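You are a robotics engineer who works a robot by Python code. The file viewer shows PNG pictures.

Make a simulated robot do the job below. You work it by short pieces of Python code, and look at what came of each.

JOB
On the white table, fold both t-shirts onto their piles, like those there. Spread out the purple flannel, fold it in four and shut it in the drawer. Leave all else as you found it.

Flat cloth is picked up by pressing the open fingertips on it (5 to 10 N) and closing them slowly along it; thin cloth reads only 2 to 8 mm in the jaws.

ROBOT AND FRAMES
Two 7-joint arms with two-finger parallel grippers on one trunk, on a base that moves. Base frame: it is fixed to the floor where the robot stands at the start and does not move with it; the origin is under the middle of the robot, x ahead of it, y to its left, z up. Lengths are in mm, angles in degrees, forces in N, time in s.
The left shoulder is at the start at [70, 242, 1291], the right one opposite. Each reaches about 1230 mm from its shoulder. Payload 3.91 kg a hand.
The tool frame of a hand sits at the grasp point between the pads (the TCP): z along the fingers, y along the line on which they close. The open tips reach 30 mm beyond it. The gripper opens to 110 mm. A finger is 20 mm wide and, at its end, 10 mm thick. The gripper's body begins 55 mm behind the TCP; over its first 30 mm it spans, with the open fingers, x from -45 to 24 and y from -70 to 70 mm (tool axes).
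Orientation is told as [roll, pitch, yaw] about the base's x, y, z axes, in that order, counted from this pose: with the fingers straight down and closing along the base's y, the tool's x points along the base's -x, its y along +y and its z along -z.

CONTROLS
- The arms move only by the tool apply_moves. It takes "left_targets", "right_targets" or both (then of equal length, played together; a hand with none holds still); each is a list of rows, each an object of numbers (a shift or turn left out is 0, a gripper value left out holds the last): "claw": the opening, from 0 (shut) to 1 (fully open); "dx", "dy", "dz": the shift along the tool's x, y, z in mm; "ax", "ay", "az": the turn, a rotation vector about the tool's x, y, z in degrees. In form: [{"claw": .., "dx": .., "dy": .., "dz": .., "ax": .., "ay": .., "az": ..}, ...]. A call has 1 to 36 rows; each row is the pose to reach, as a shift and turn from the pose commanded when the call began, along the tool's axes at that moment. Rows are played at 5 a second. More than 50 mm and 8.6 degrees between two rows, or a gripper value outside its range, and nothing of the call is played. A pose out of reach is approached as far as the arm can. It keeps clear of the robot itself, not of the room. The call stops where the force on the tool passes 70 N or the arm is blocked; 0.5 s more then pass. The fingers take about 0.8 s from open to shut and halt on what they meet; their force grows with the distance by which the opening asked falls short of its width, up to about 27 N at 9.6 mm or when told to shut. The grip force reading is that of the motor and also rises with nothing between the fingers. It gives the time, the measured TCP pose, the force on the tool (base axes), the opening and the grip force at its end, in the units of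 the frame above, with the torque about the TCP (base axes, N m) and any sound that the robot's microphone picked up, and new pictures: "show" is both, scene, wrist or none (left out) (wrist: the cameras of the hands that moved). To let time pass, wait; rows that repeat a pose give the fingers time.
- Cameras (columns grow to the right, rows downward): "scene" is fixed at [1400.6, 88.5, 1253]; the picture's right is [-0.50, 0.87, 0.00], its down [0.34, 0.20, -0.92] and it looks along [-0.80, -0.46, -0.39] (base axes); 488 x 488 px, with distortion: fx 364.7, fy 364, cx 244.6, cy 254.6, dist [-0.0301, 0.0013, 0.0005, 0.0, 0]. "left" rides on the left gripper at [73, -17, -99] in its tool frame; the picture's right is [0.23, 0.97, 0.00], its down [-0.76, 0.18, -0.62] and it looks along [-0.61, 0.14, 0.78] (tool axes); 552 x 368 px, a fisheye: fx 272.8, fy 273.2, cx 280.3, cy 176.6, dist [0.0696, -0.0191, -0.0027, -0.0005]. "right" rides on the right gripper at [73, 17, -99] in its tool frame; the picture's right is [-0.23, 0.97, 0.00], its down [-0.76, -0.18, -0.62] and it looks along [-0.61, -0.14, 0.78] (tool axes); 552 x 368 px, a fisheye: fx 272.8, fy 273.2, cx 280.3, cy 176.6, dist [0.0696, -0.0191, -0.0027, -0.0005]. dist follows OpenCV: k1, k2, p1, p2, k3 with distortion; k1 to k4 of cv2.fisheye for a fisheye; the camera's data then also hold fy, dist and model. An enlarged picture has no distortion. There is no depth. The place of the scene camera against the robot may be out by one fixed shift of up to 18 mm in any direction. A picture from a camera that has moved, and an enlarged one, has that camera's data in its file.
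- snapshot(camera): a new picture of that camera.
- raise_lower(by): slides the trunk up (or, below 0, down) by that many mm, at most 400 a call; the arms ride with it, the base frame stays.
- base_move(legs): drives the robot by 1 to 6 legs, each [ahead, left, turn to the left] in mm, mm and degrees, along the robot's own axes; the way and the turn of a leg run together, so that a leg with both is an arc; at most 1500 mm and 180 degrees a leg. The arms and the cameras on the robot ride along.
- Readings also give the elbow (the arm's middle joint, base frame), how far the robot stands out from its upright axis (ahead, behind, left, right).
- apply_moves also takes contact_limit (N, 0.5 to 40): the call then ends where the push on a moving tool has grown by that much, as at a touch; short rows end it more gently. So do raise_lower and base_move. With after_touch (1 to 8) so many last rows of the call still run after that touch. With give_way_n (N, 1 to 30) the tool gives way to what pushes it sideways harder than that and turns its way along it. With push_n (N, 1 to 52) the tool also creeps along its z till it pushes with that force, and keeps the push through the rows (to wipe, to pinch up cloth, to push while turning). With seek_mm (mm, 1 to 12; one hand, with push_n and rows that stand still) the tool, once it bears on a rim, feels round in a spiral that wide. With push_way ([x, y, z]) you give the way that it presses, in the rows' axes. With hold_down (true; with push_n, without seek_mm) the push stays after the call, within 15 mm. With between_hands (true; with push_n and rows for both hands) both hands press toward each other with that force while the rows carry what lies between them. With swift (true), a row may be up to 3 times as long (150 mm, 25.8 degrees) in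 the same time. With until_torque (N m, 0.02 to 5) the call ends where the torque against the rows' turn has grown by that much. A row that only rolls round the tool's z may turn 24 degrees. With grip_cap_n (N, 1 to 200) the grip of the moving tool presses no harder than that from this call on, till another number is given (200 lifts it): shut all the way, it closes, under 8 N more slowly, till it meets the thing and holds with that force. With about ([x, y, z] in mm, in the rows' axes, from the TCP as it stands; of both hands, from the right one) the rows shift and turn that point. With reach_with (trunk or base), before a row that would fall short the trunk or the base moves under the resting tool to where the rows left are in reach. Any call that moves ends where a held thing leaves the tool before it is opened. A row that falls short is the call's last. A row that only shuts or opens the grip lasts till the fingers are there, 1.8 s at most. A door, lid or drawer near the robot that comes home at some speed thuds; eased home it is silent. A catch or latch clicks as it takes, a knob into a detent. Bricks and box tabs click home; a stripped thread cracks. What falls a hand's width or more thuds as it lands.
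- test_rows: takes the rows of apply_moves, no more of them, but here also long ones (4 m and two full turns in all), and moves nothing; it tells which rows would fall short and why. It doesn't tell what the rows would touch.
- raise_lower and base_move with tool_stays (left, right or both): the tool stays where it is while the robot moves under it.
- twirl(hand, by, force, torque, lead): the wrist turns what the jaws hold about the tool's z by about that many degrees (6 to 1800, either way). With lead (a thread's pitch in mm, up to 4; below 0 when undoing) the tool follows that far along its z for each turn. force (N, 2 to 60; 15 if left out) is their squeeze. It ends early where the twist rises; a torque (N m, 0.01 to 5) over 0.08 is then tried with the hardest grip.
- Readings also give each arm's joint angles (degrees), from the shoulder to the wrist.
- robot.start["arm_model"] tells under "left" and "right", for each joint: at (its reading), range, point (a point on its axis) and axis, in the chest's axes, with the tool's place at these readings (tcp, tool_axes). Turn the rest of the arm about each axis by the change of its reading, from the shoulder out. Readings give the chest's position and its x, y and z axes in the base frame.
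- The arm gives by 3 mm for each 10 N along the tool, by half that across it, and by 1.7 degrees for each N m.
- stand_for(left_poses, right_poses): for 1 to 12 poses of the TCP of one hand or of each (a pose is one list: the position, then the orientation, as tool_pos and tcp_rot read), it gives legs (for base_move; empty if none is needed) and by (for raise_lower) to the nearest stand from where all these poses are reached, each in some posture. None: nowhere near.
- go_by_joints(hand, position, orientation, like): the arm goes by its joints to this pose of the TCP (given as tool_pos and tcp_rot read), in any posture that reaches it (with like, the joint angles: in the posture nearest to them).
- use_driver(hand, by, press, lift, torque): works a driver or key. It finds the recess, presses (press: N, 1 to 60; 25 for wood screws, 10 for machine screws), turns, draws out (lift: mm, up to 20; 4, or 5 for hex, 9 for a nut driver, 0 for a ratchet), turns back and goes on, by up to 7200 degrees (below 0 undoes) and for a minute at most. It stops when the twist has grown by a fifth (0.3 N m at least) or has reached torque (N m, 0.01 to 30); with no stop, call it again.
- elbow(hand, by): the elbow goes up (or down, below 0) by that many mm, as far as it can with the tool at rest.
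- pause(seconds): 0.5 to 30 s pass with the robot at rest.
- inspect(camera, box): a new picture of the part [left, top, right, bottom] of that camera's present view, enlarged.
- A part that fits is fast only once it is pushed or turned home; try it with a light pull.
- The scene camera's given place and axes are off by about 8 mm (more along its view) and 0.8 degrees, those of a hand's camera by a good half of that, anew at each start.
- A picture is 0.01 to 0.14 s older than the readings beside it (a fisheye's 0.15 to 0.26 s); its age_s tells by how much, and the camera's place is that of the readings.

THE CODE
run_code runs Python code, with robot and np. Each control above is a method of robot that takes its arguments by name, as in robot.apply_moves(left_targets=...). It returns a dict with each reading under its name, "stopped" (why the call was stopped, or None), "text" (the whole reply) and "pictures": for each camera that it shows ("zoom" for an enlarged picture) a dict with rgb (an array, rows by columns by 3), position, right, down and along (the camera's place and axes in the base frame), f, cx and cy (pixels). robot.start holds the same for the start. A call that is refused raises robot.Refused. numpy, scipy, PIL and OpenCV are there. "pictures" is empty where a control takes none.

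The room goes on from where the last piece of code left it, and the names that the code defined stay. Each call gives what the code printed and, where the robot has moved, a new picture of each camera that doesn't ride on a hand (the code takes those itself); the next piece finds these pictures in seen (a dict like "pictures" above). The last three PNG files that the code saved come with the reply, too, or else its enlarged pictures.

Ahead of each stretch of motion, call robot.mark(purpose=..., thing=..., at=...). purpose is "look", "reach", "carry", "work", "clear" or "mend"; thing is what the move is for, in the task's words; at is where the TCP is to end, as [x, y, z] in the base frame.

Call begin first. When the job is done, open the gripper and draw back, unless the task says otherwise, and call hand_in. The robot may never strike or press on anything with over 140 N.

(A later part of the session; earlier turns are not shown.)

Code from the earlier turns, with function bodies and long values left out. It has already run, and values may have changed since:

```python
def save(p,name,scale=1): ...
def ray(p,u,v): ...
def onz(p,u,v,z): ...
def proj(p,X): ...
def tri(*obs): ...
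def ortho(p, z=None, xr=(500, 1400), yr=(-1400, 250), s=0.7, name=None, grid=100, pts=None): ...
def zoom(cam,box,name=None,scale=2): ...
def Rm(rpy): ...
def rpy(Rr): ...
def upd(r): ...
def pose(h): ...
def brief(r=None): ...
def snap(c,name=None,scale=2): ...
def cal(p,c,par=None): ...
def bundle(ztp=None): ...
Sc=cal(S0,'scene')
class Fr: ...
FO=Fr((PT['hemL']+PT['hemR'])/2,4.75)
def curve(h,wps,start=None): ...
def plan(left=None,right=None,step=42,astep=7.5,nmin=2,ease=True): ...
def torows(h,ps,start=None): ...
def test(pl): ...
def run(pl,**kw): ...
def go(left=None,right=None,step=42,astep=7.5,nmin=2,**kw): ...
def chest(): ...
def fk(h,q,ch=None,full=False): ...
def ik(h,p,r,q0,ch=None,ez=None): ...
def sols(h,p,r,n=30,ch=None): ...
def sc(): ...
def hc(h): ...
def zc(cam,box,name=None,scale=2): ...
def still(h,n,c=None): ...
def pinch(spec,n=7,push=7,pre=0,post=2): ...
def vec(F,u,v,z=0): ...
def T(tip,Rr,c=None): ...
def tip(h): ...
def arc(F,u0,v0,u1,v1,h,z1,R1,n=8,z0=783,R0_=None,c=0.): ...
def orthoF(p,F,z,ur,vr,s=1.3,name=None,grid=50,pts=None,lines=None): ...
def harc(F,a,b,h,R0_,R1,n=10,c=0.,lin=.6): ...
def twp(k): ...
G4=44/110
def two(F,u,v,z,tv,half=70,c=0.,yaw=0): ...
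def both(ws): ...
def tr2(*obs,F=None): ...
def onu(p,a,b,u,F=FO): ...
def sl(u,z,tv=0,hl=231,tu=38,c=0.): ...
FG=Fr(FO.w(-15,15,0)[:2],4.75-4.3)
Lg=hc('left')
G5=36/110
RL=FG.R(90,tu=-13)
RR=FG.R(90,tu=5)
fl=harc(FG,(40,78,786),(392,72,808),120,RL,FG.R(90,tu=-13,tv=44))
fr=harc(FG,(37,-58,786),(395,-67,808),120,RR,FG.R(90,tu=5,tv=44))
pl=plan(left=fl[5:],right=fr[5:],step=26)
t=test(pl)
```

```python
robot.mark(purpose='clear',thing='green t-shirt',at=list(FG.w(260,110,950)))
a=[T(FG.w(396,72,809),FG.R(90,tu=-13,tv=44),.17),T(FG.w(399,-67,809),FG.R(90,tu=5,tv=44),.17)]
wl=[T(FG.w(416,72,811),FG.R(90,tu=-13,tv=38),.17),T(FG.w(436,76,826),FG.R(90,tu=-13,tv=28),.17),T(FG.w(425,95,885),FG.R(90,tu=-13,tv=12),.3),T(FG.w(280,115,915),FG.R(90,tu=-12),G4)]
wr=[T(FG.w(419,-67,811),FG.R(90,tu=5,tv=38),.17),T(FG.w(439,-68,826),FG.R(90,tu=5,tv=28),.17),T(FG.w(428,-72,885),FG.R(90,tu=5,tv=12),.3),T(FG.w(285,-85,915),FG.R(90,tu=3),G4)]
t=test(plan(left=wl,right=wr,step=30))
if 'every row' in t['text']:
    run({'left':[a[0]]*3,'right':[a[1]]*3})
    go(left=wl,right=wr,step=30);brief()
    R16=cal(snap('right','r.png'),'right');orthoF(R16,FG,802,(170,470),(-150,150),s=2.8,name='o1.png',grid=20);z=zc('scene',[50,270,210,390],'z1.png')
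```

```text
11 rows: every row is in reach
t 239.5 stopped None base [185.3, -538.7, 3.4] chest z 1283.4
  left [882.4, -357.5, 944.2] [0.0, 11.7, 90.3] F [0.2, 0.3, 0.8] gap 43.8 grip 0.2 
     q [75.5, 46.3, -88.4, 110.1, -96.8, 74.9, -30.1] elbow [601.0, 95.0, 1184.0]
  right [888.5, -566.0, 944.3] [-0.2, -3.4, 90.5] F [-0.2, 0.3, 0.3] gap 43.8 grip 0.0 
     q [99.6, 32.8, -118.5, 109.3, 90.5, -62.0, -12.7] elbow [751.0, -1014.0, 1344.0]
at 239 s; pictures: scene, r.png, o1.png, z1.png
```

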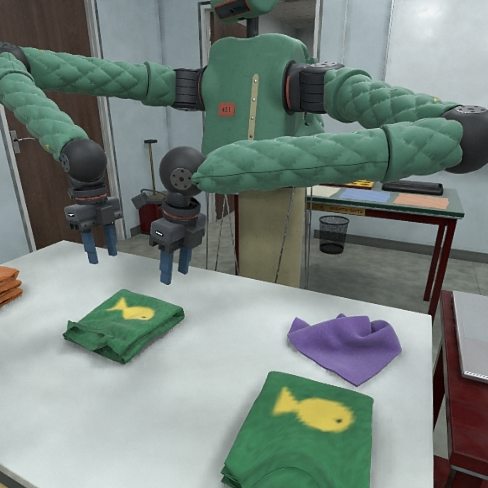

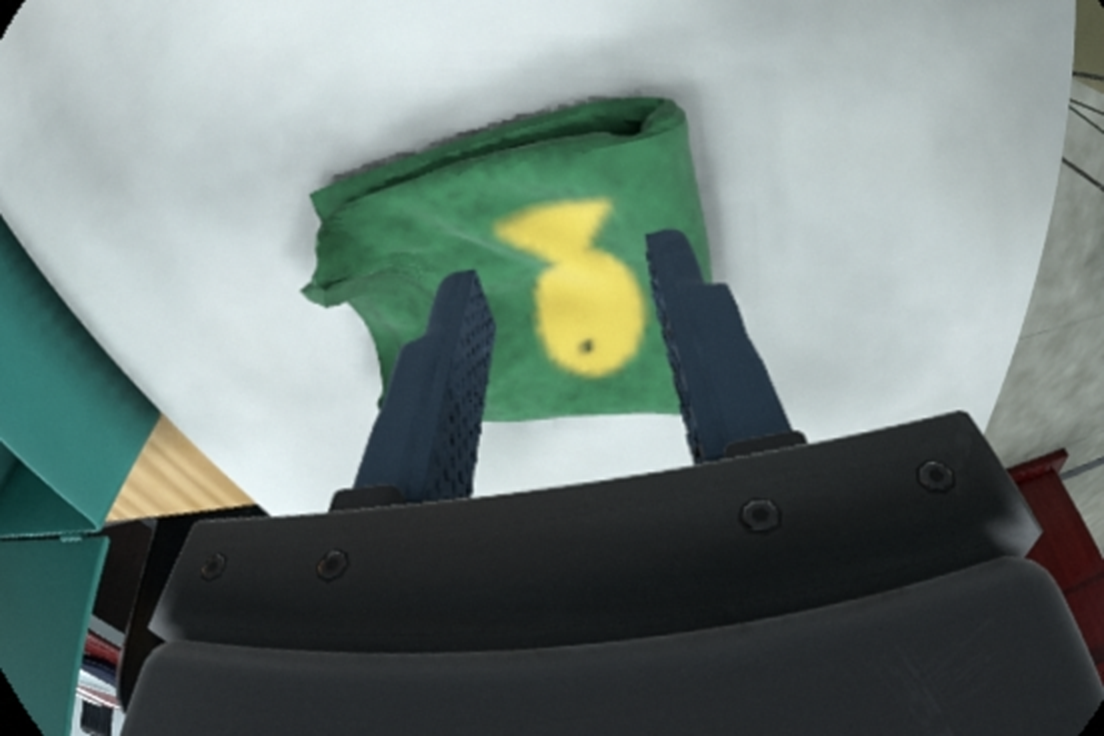

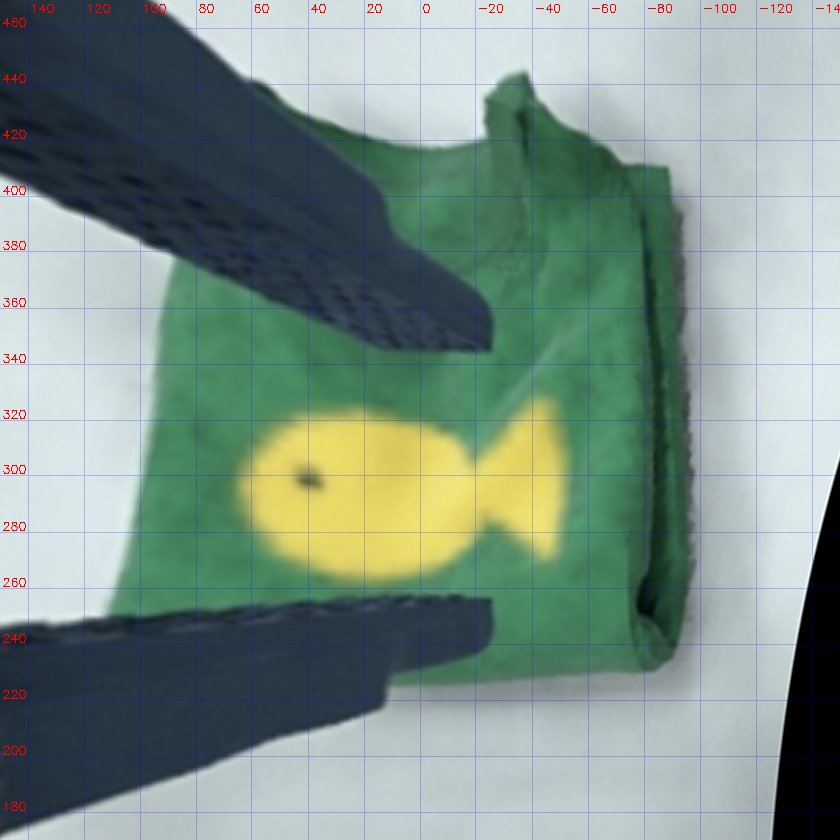

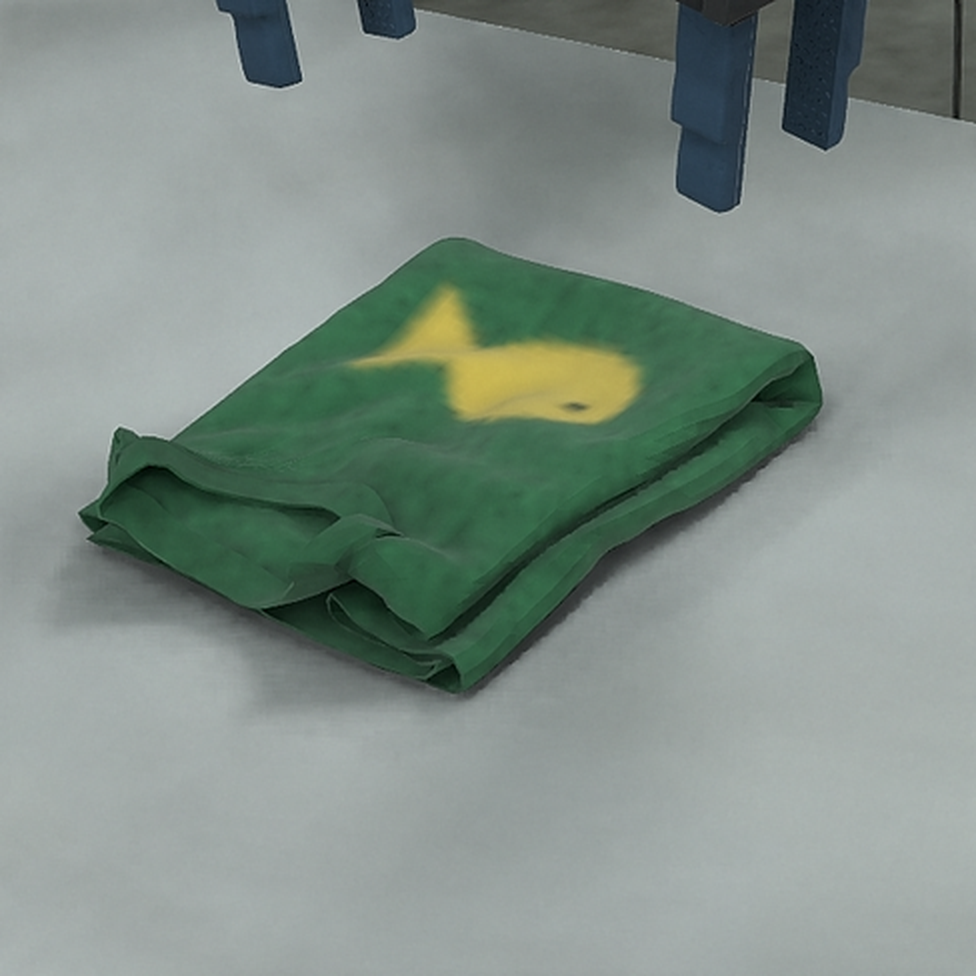

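```python
FK=Fr(FG.w(226,9,0)[:2],FG.a+3)
print(FK.l(onz(z,810/2,370/2,797)),FK.l(onz(z,455/2,240/2,808)))
robot.mark(purpose='reach',thing='green t-shirt',at=list(FK.w(12,72,820)))
a=two(FK,8,0,860,-10,half=78,c=G4);b=two(FK,12,0,826,-12,half=72,c=G4);c=two(FK,13,0,793,-12,half=72,c=G4)
t=test(plan(*both([a,b,c])))
if 'every row' in t['text']:
    run(plan(*both([a,b]),step=30));run(plan(*both([c]),step=12))
    run({'left':still('left',5),'right':still('right',5)},push_n=5); brief(); print(tip('left'),tip('right'))
    snap('left','l.png');snap('right','r.png')
```

```text
[ 7.07304796 76.35531204] [   1.44216673 -104.96851582]
4 rows: every row is in reach
t 244.0 stopped None base [185.3, -538.7, 3.4] chest z 1286.0
  left [832.0, -392.6, 818.4] [-12.4, 11.6, 90.6] F [-0.1, 0.1, 0.9] gap 43.8 grip 0.3 
     q [65.9, 45.3, -94.0, 115.1, -123.6, 63.6, -16.0] elbow [583.0, 87.0, 1117.0]
  right [842.0, -543.7, 816.7] [-12.2, -5.0, 94.5] F [-1.3, -0.8, 2.5] gap 43.8 grip 0.0 
     q [90.7, 29.4, -124.3, 112.7, 61.1, -53.8, 5.0] elbow [767.0, -986.0, 1270.0]
[ 838.50340233 -398.42383404  789.69828028] [ 848.11968877 -540.65484531  787.48910405]
at 244 s; pictures: scene, l.png, r.png
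```

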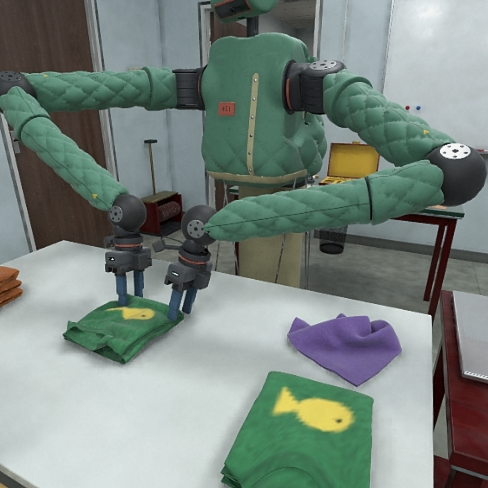

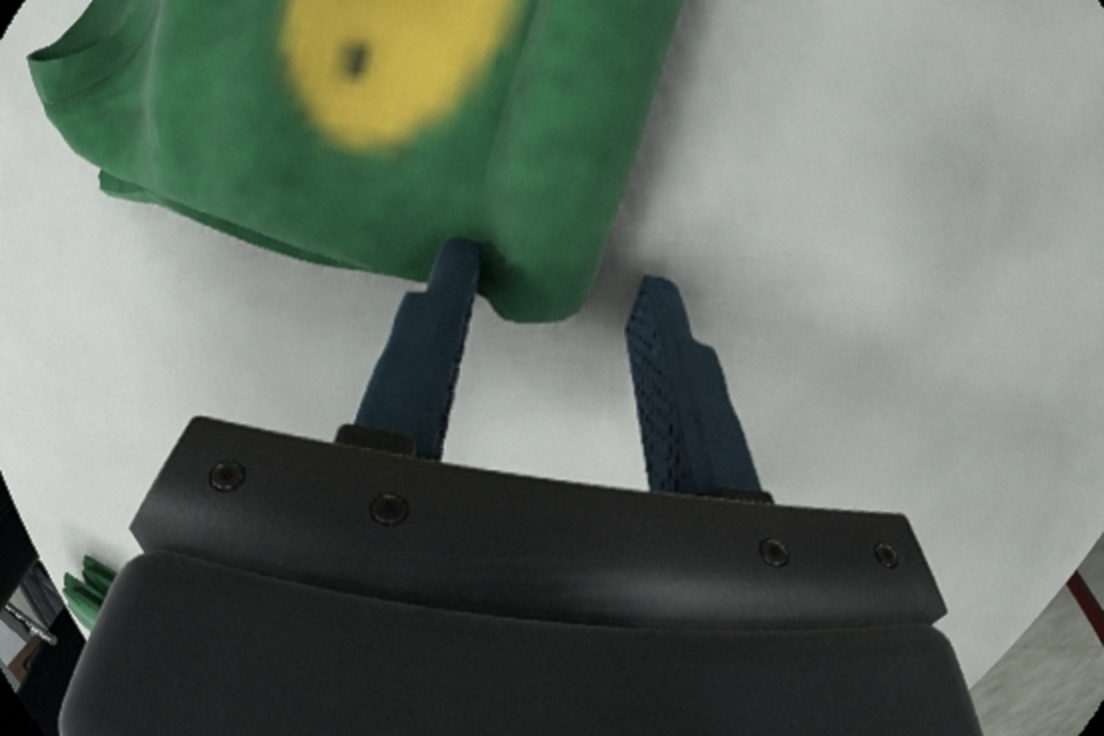

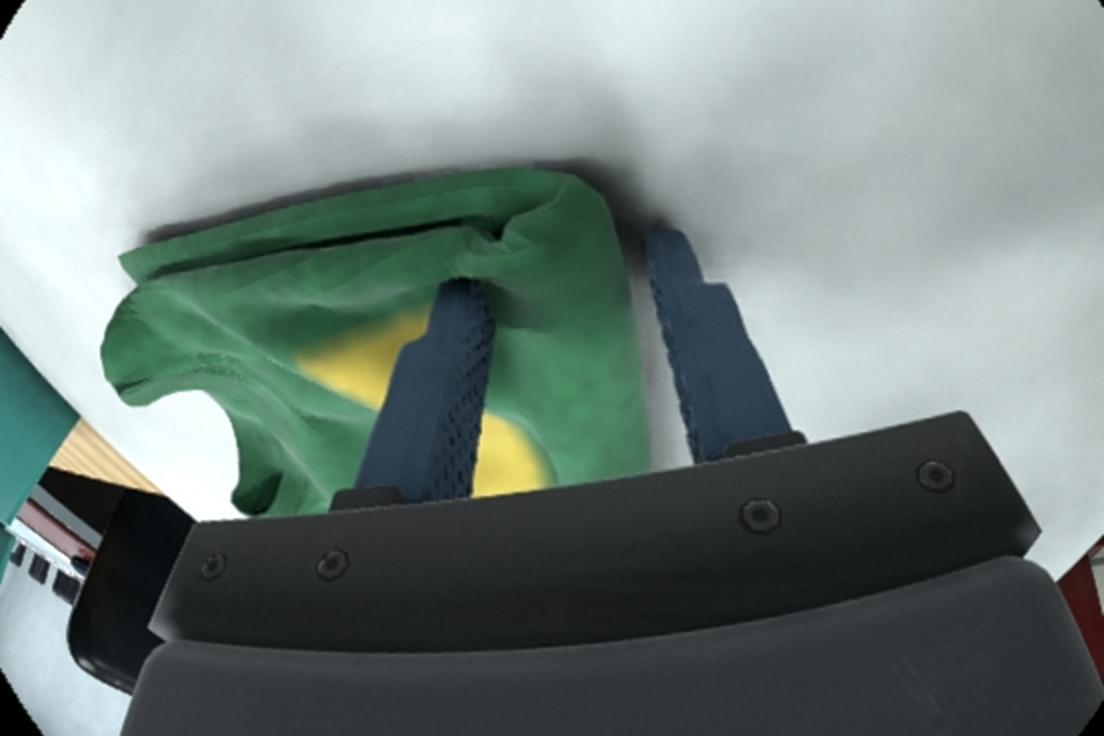

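```python
robot.mark(purpose='work',thing='green t-shirt',at=list(FK.w(18,76,815)))
pinch({'left':vec(FK,10,0,-3),'right':vec(FK,10,0,-2.5)},n=6,push=5,pre=1,post=5); brief()
snap('left','l.png');snap('right','r.png')
FQ=Fr(FO.w(334,434,0)[:2],4.75+3.5)
print(tri((Sc,678/2-.5,842/2-.5),(Lg,*[float(x) for x in proj(Lg,FO.w(400,480,814))])))
```

```text
t 246.6 stopped None base [185.3, -538.7, 3.4] chest z 1285.9
  left [842.2, -391.9, 817.8] [-12.8, 12.0, 90.4] F [-0.3, -1.4, 6.0] gap 7.3 grip 20.6 
     q [65.9, 45.1, -93.7, 113.9, -123.2, 62.9, -17.0] elbow [585.0, 85.0, 1116.0]
  right [851.7, -543.2, 816.7] [-12.1, -4.9, 94.4] F [-0.8, 0.5, 4.7] gap 8.4 grip 17.6 
     q [90.8, 29.2, -124.1, 111.5, 62.2, -53.6, 3.7] elbow [768.0, -984.0, 1271.0]
(array([979.6,  13.8, 815. ]), [1.8, 1.8])
at 247 s; pictures: scene, l.png, r.png
```

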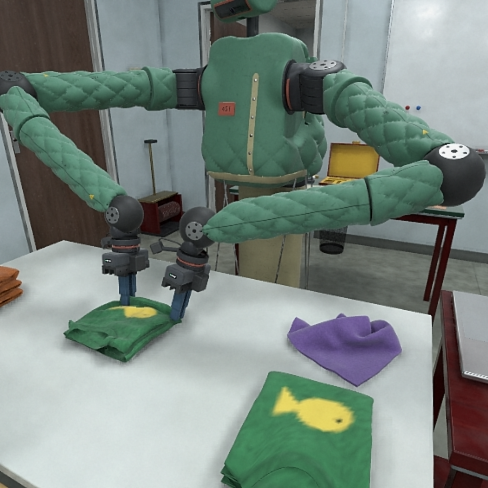

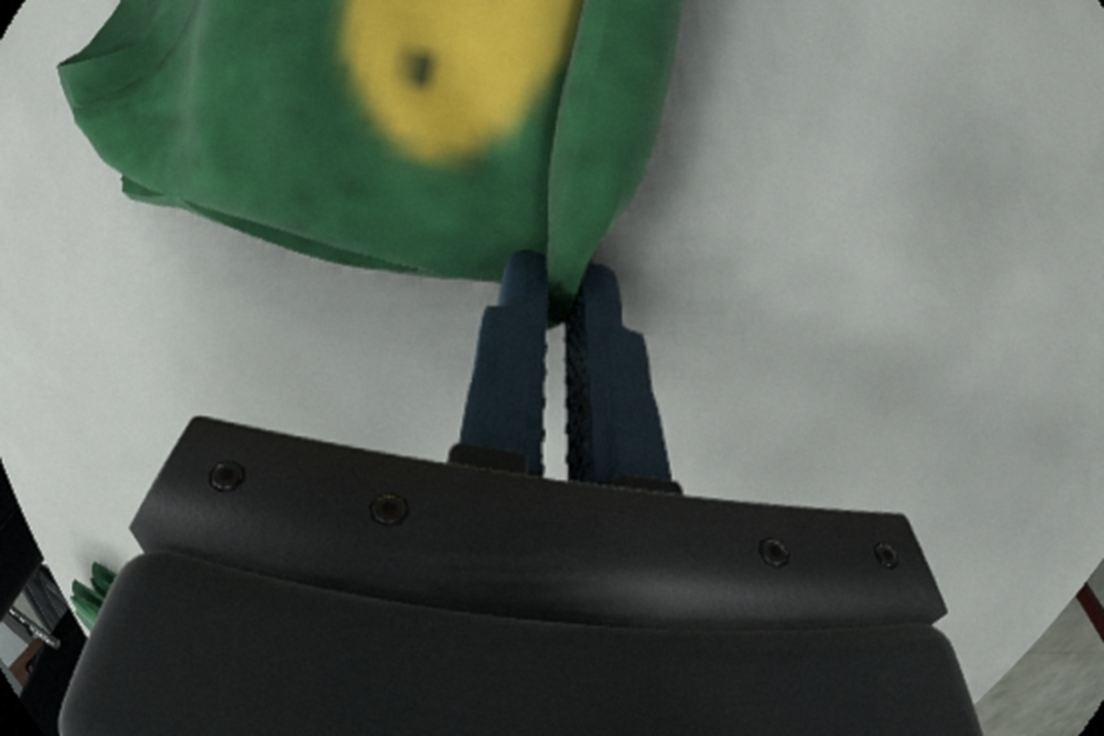

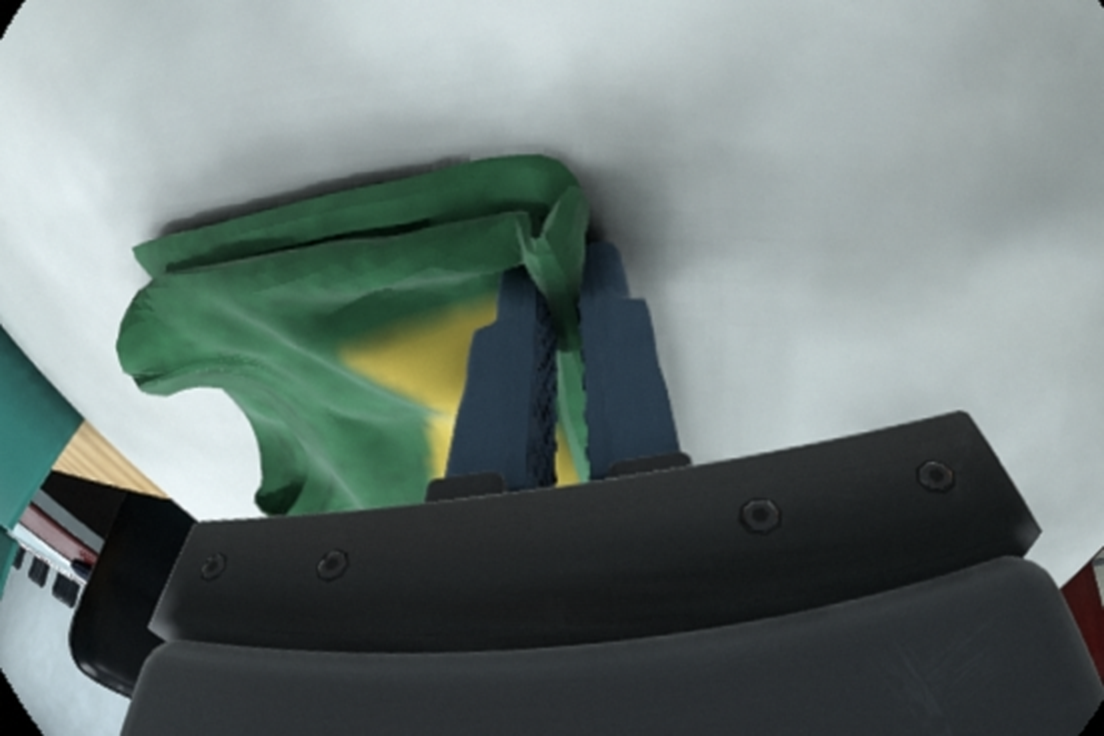

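```python
lift=[two(FK,36,0,830,-14,half=72),two(FK,90,3,930,-20,half=72),two(FK,160,10,1020,-24,half=72),two(FK,200,30,1060,-25,half=72,yaw=2)]
t=test(plan(*both(lift),step=30))
if 'every row' in t['text']:
    robot.mark(purpose='carry',thing='green t-shirt',at=list(two(FQ,14,9,832,-30,half=72)[1][0]))
    run(plan(*both(lift),step=30)); brief()
    z=zc('scene',[0,150,220,370],'z1.png');snap('right','r.png')
```

```text
11 rows: every row is in reach
t 249.8 stopped None base [185.3, -538.7, 3.4] chest z 1284.7
  left [1008.0, -352.6, 1084.4] [-25.2, 10.4, 90.6] F [-0.1, 0.1, -0.1] gap 7.3 grip 20.1 
     q [82.7, 44.1, -83.5, 106.2, -112.1, 71.4, -26.5] elbow [625.0, 81.0, 1235.0]
  right [1020.6, -503.3, 1085.2] [-25.1, -4.5, 97.8] F [0.0, 0.0, -0.6] gap 8.0 grip 16.6 
     q [107.0, 27.8, -114.7, 101.8, 77.2, -58.2, -13.7] elbow [757.0, -970.0, 1414.0]
at 250 s; pictures: scene, z1.png, r.png
```

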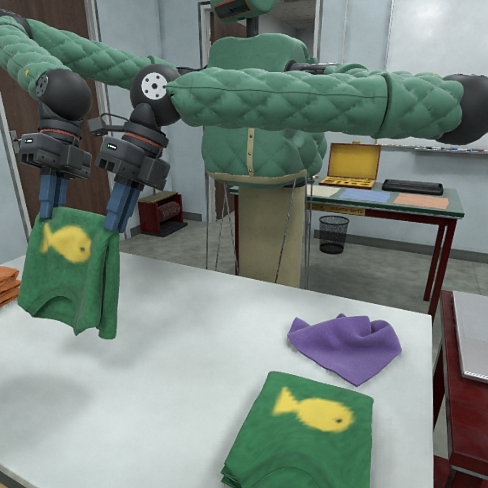

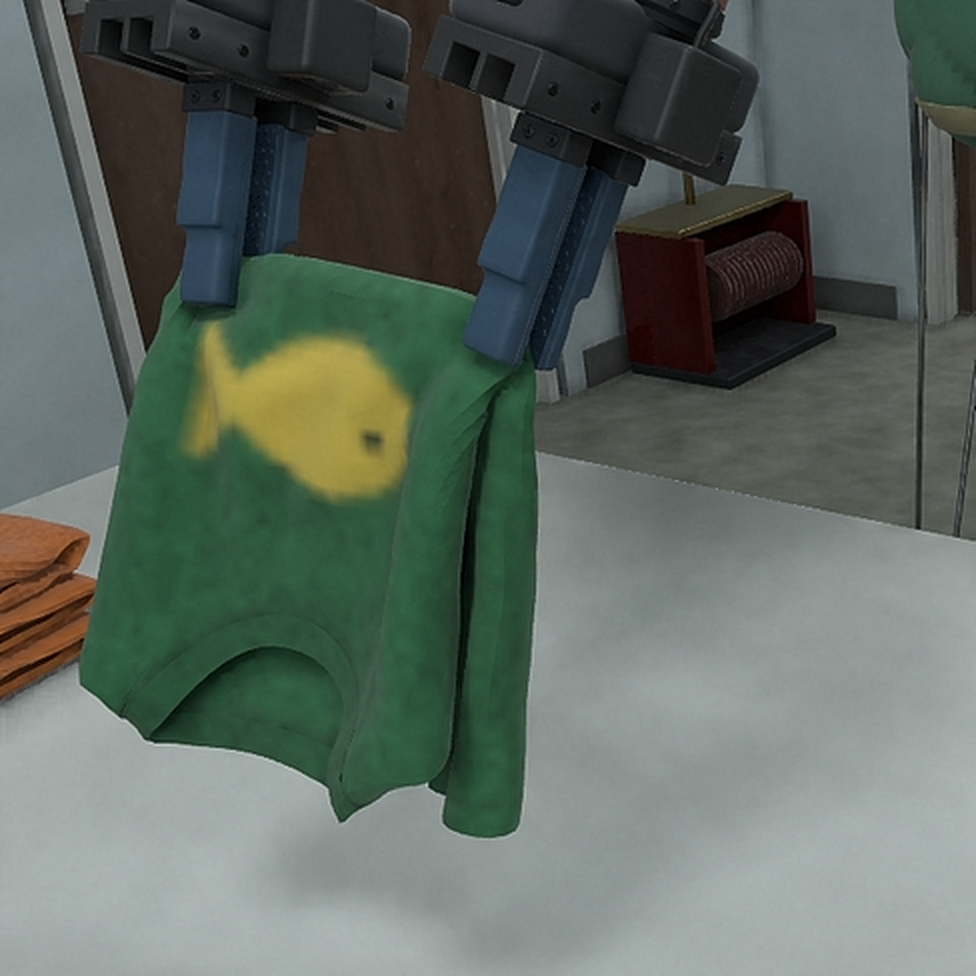

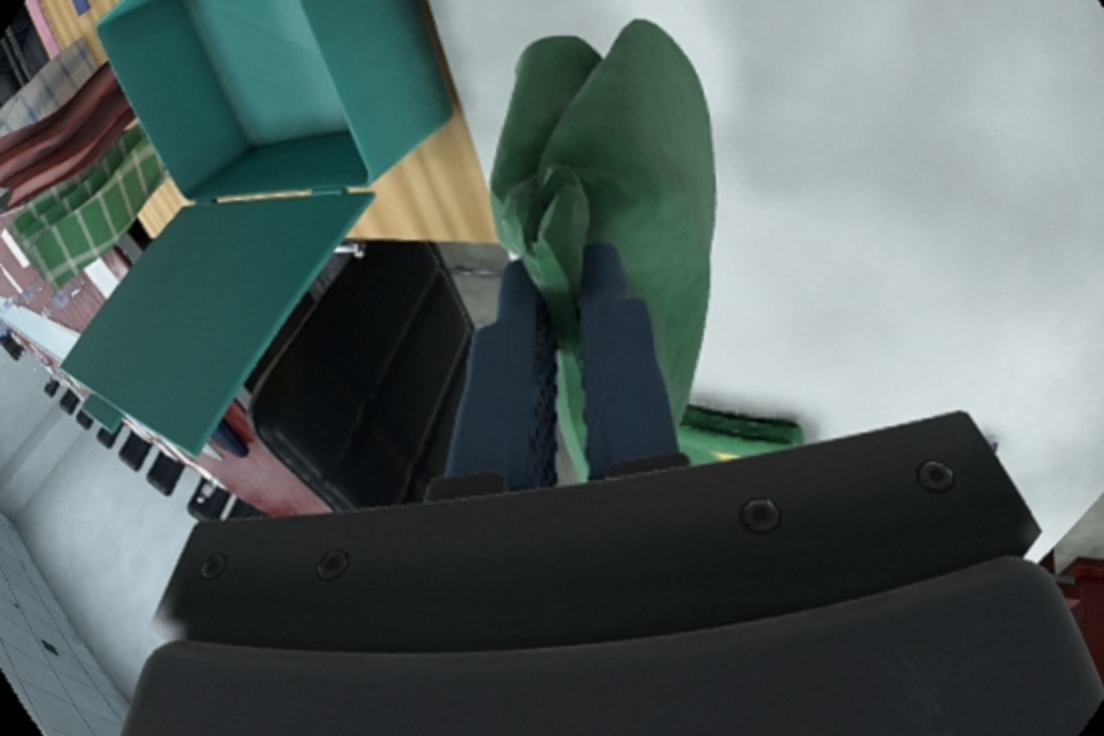

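```python
r=upd(robot.base_move(legs=[[0,240,0]]));brief()
H=dict(half=72)
over=[two(FQ,190,-70,1060,-27,**H),two(FQ,258,9,1052,-30,**H)]
lay=[two(FQ,252,9,1008,-30,**H),two(FQ,200,9,984,-30,**H),two(FQ,135,9,928,-30,**H),two(FQ,72,9,872,-30,**H),two(FQ,18,9,830,-31,**H)]
t=test(plan(*both(over+lay),step=30))
```

```text
t 254.0 stopped None base [167.4, -296.1, 3.4] chest z 1284.7
  left [993.5, -111.0, 1084.6] [-25.2, 10.4, 90.4] F [0.0, 0.1, 0.4] gap 7.3 grip 19.9 
     q [82.7, 44.0, -83.5, 106.2, -112.1, 71.4, -26.5] elbow [612.0, 324.0, 1235.0]
  right [1006.0, -261.8, 1085.2] [-25.1, -4.6, 97.6] F [-0.1, 0.0, -0.3] gap 8.0 grip 17.3 
     q [107.0, 27.9, -114.7, 101.8, 77.2, -58.2, -13.7] elbow [740.0, -727.0, 1414.0]
22 rows: every row is in reach
at 254 s; pictures: scene
```

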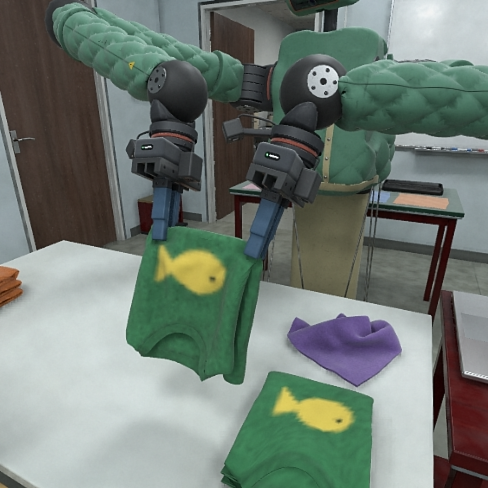

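```python
run(plan(*both(over),step=34))
run(plan(*both(lay[:3]),step=22)); brief()
snap('right','r.png');snap('left','l.png');z=zc('scene',[190,250,428,488],'z1.png')
```

```text
t 259.9 stopped None base [167.4, -296.5, 3.4] chest z 1285.2
  left [1023.2, 68.7, 953.7] [-30.5, 10.3, 92.1] F [0.2, 0.4, 0.5] gap 7.3 grip 20.2 
     q [72.7, 54.8, -84.5, 99.2, -118.3, 54.9, -37.6] elbow [524.0, 390.0, 1186.0]
  right [1045.8, -82.7, 953.4] [-30.3, -4.5, 101.1] F [0.3, -0.2, -0.2] gap 8.0 grip 17.0 
     q [96.4, 8.0, -117.4, 82.9, 67.3, -51.1, -7.4] elbow [791.0, -544.0, 1328.0]
at 260 s; pictures: scene, r.png, l.png, z1.png
```

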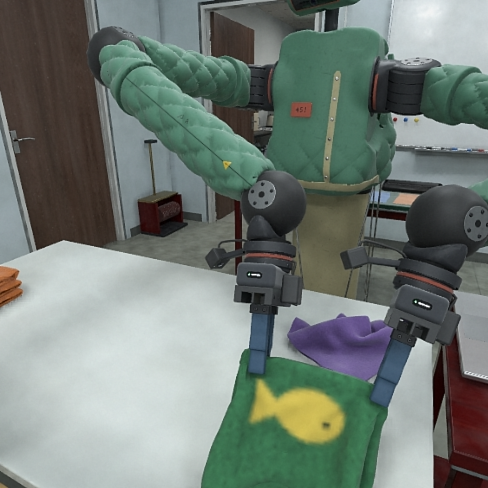

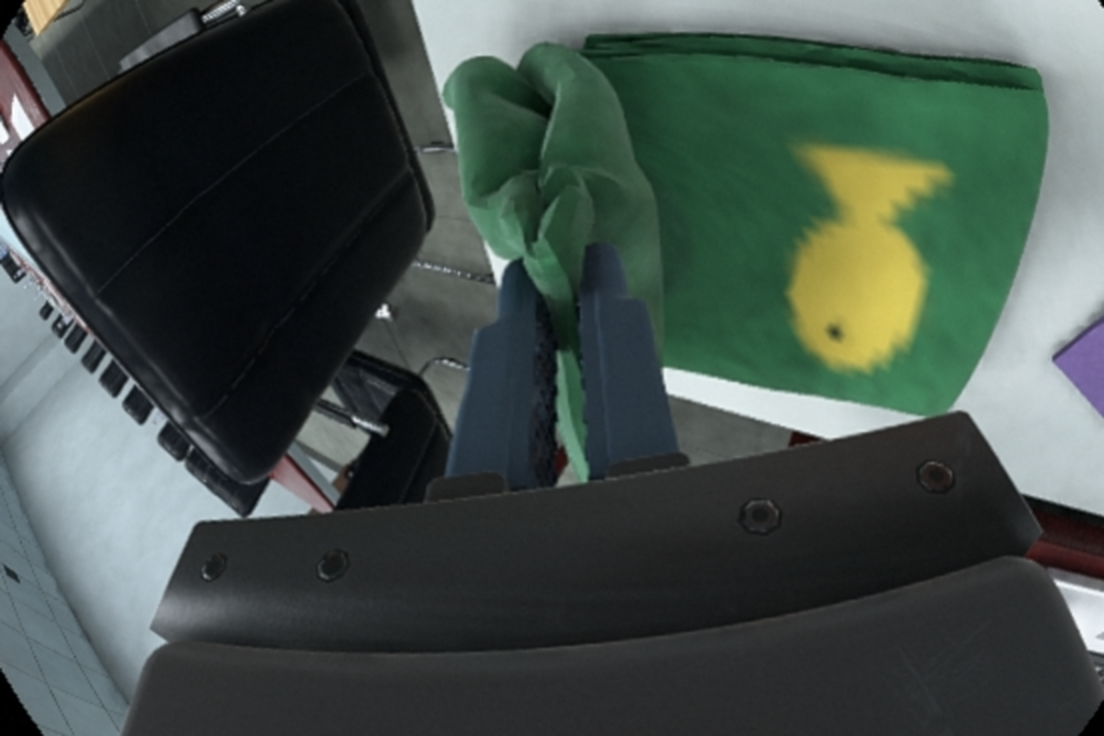

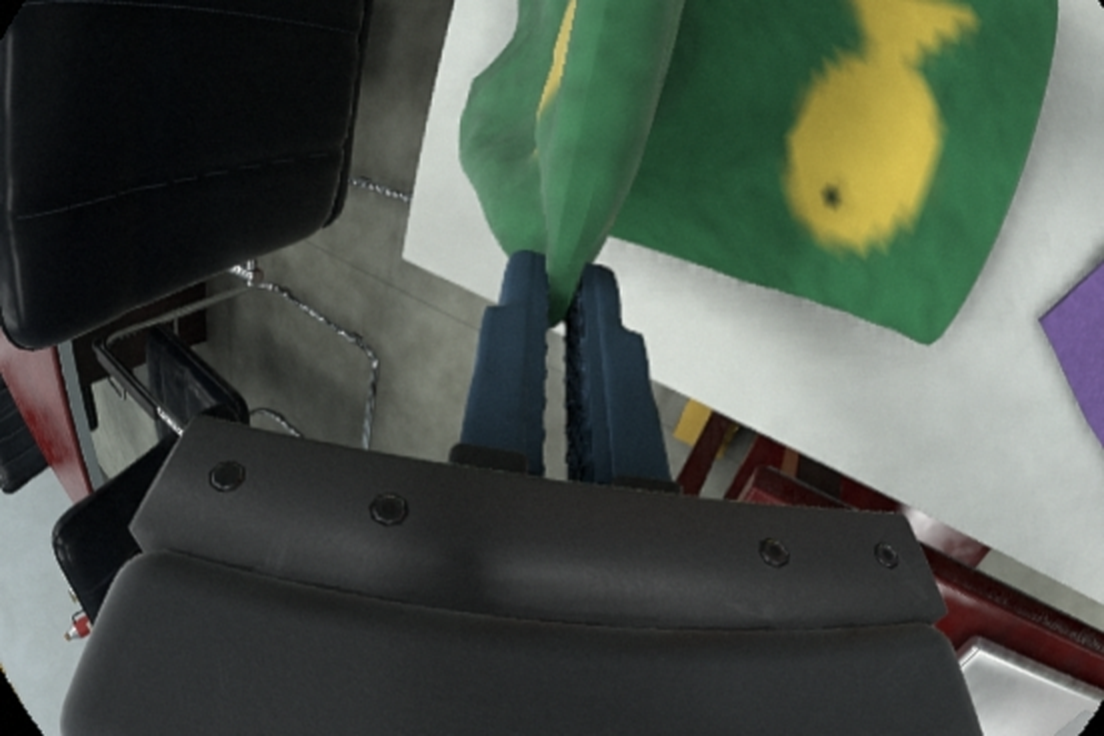

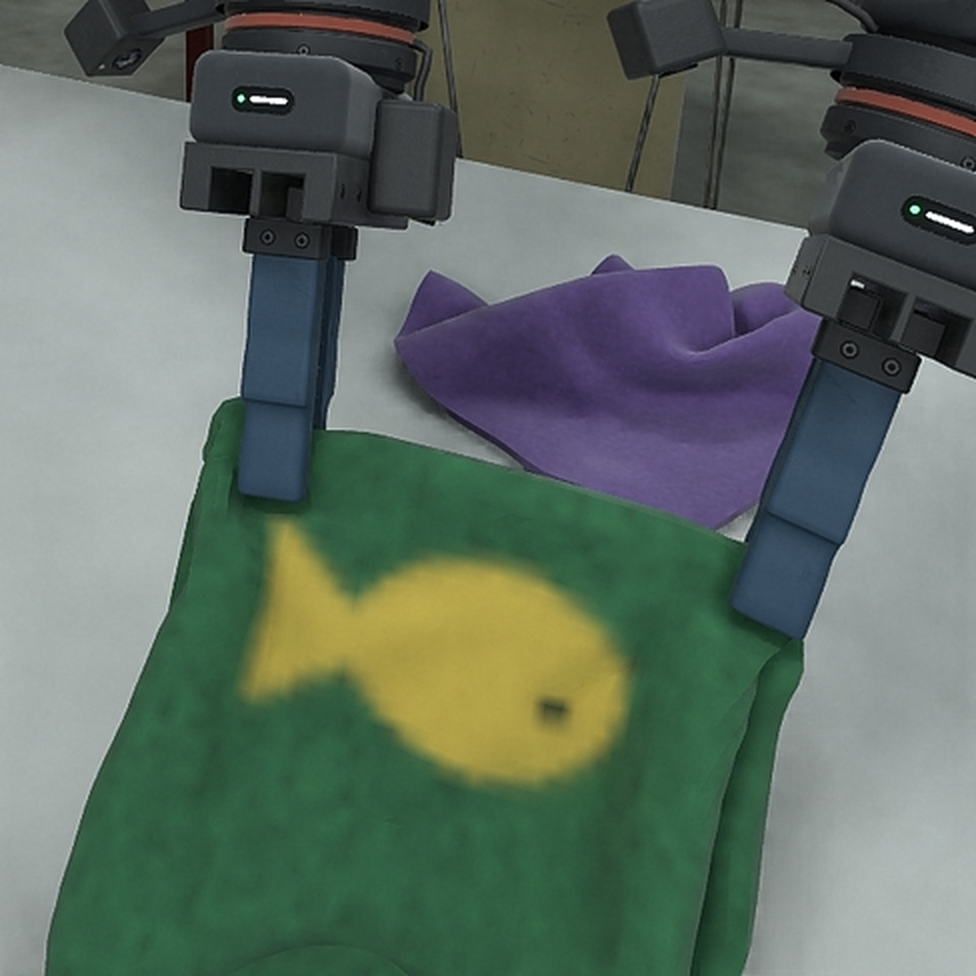

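```python
lay2=[two(FQ,72,9,872,-30,**H),two(FQ,14,9,831,-31,**H)]
run(plan(*both(lay2),step=22)); brief()
snap('right','r.png');snap('left','l.png');z=zc('scene',[200,290,398,488],'z1.png')
```

```text
t 262.0 stopped None base [167.5, -296.5, 3.4] chest z 1285.1
  left [903.3, 51.2, 857.4] [-31.9, 10.7, 92.0] F [1.4, 0.1, 2.9] gap 7.3 grip 20.5 
     q [63.4, 60.9, -87.4, 111.8, -134.8, 50.1, -23.6] elbow [460.0, 420.0, 1153.0]
  right [924.6, -99.7, 857.4] [-31.6, -4.2, 100.7] F [1.9, 0.1, 2.6] gap 8.4 grip 17.3 
     q [91.9, 9.4, -121.7, 96.7, 49.8, -55.0, 12.8] elbow [793.0, -558.0, 1282.0]
at 262 s; pictures: scene, r.png, l.png, z1.png
```

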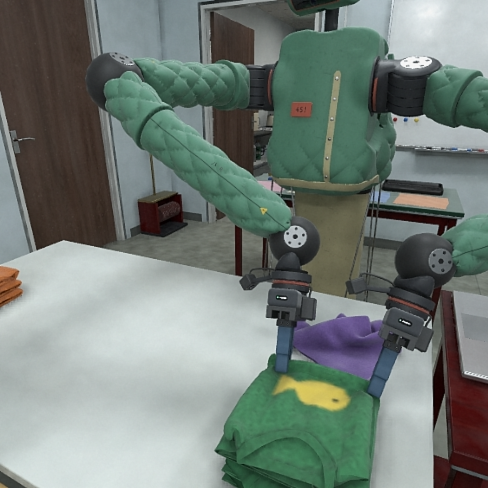

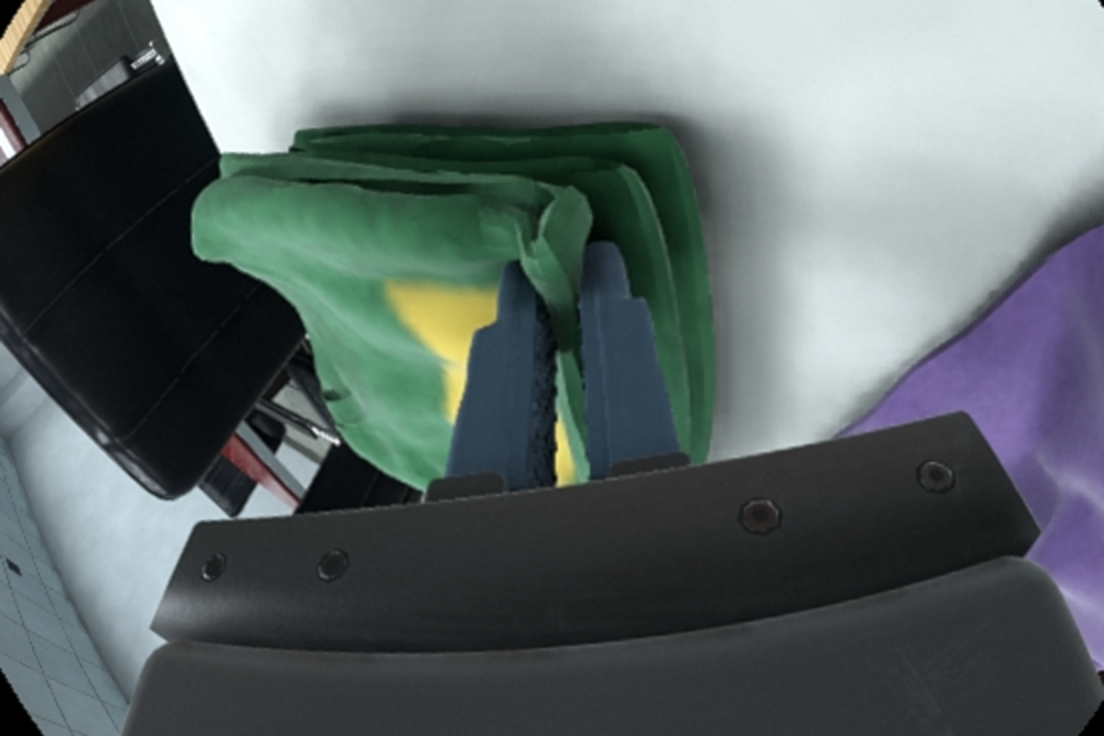

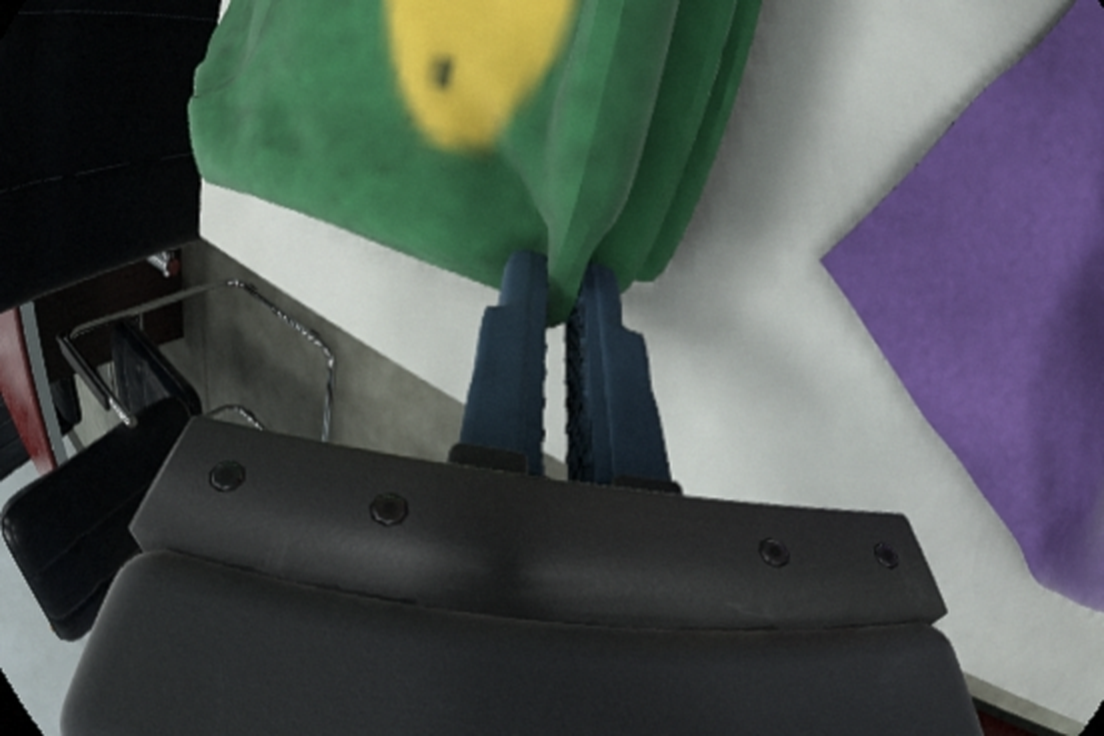

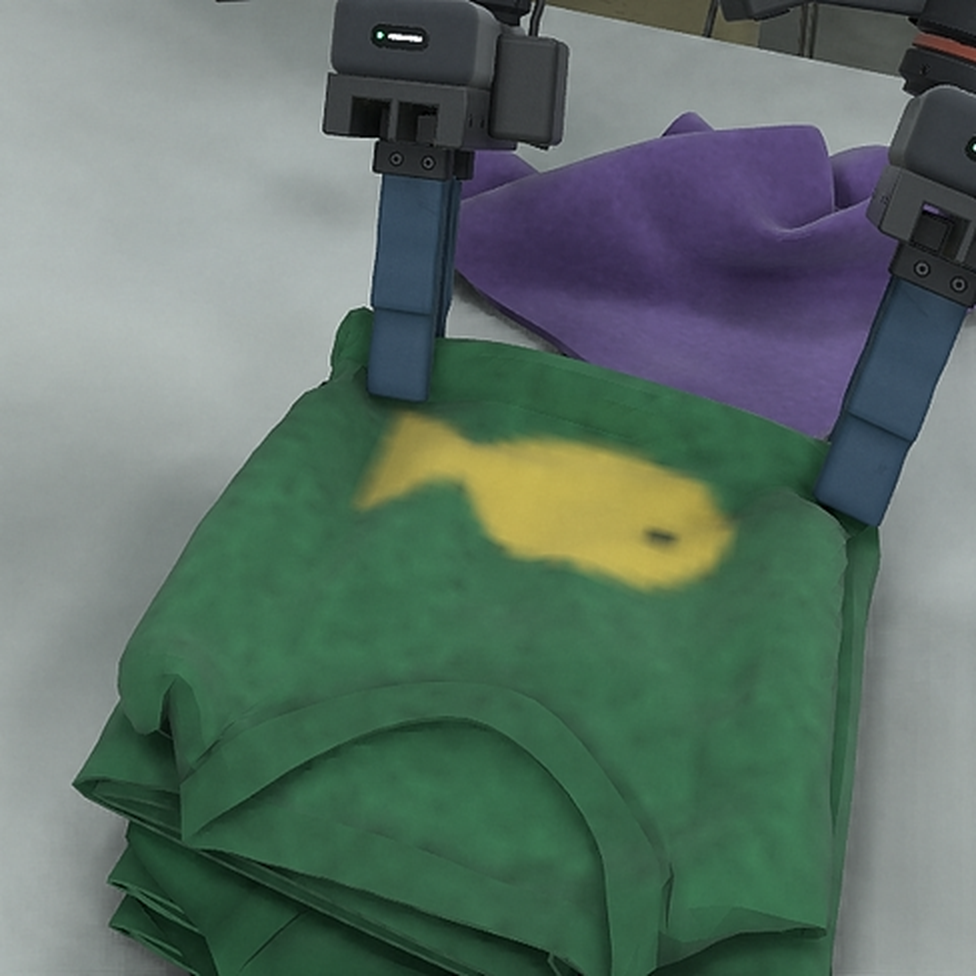

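```python
run(plan(*both([two(FQ,7,9,837,-32,**H)]),step=6))
robot.mark(purpose='clear',thing='green t-shirt',at=list(FO.w(200,420,1000)))
o=two(FQ,9,9,841,-32,c=.27,**H)
run({'left':[o[0]]*3,'right':[o[1]]*3})
a=two(FQ,-18,9,872,-30,c=.27,**H);b=two(FQ,-32,9,920,-20,half=85,c=.3)
wl=[a[0],b[0],T(FO.w(205,455,965),FO.R(20,tu=0),.5)];wr=[a[1],b[1],T(FO.w(200,200,965),FO.R(80),.4)]
pl=plan(left=wl,right=wr,step=30);t=test(pl)
if 'every row' in t['text']:
    run(pl);brief()
    L11=cal(snap('left','l.png'),'left');R17=cal(snap('right','r.png'),'right');z=zc('scene',[200,290,420,488],'z1.png')
```

```text
14 rows: every row is in reach
t 267.6 stopped None base [167.4, -296.5, 3.4] chest z 1282.3
  left [786.1, -25.5, 995.2] [0.2, -0.1, 24.6] F [-0.2, 0.5, 0.8] gap 54.2 grip 0.1 
     q [81.9, 56.3, -91.7, 122.5, -98.7, 85.5, -92.2] elbow [523.0, 399.0, 1234.0]
  right [802.5, -279.6, 995.1] [-0.1, -0.1, 85.0] F [-0.3, 0.2, 0.5] gap 43.0 grip 0.1 
     q [103.4, 29.3, -116.4, 116.9, 91.5, -67.2, 3.0] elbow [743.0, -740.0, 1379.0]
at 268 s; pictures: scene, l.png, r.png, z1.png
```

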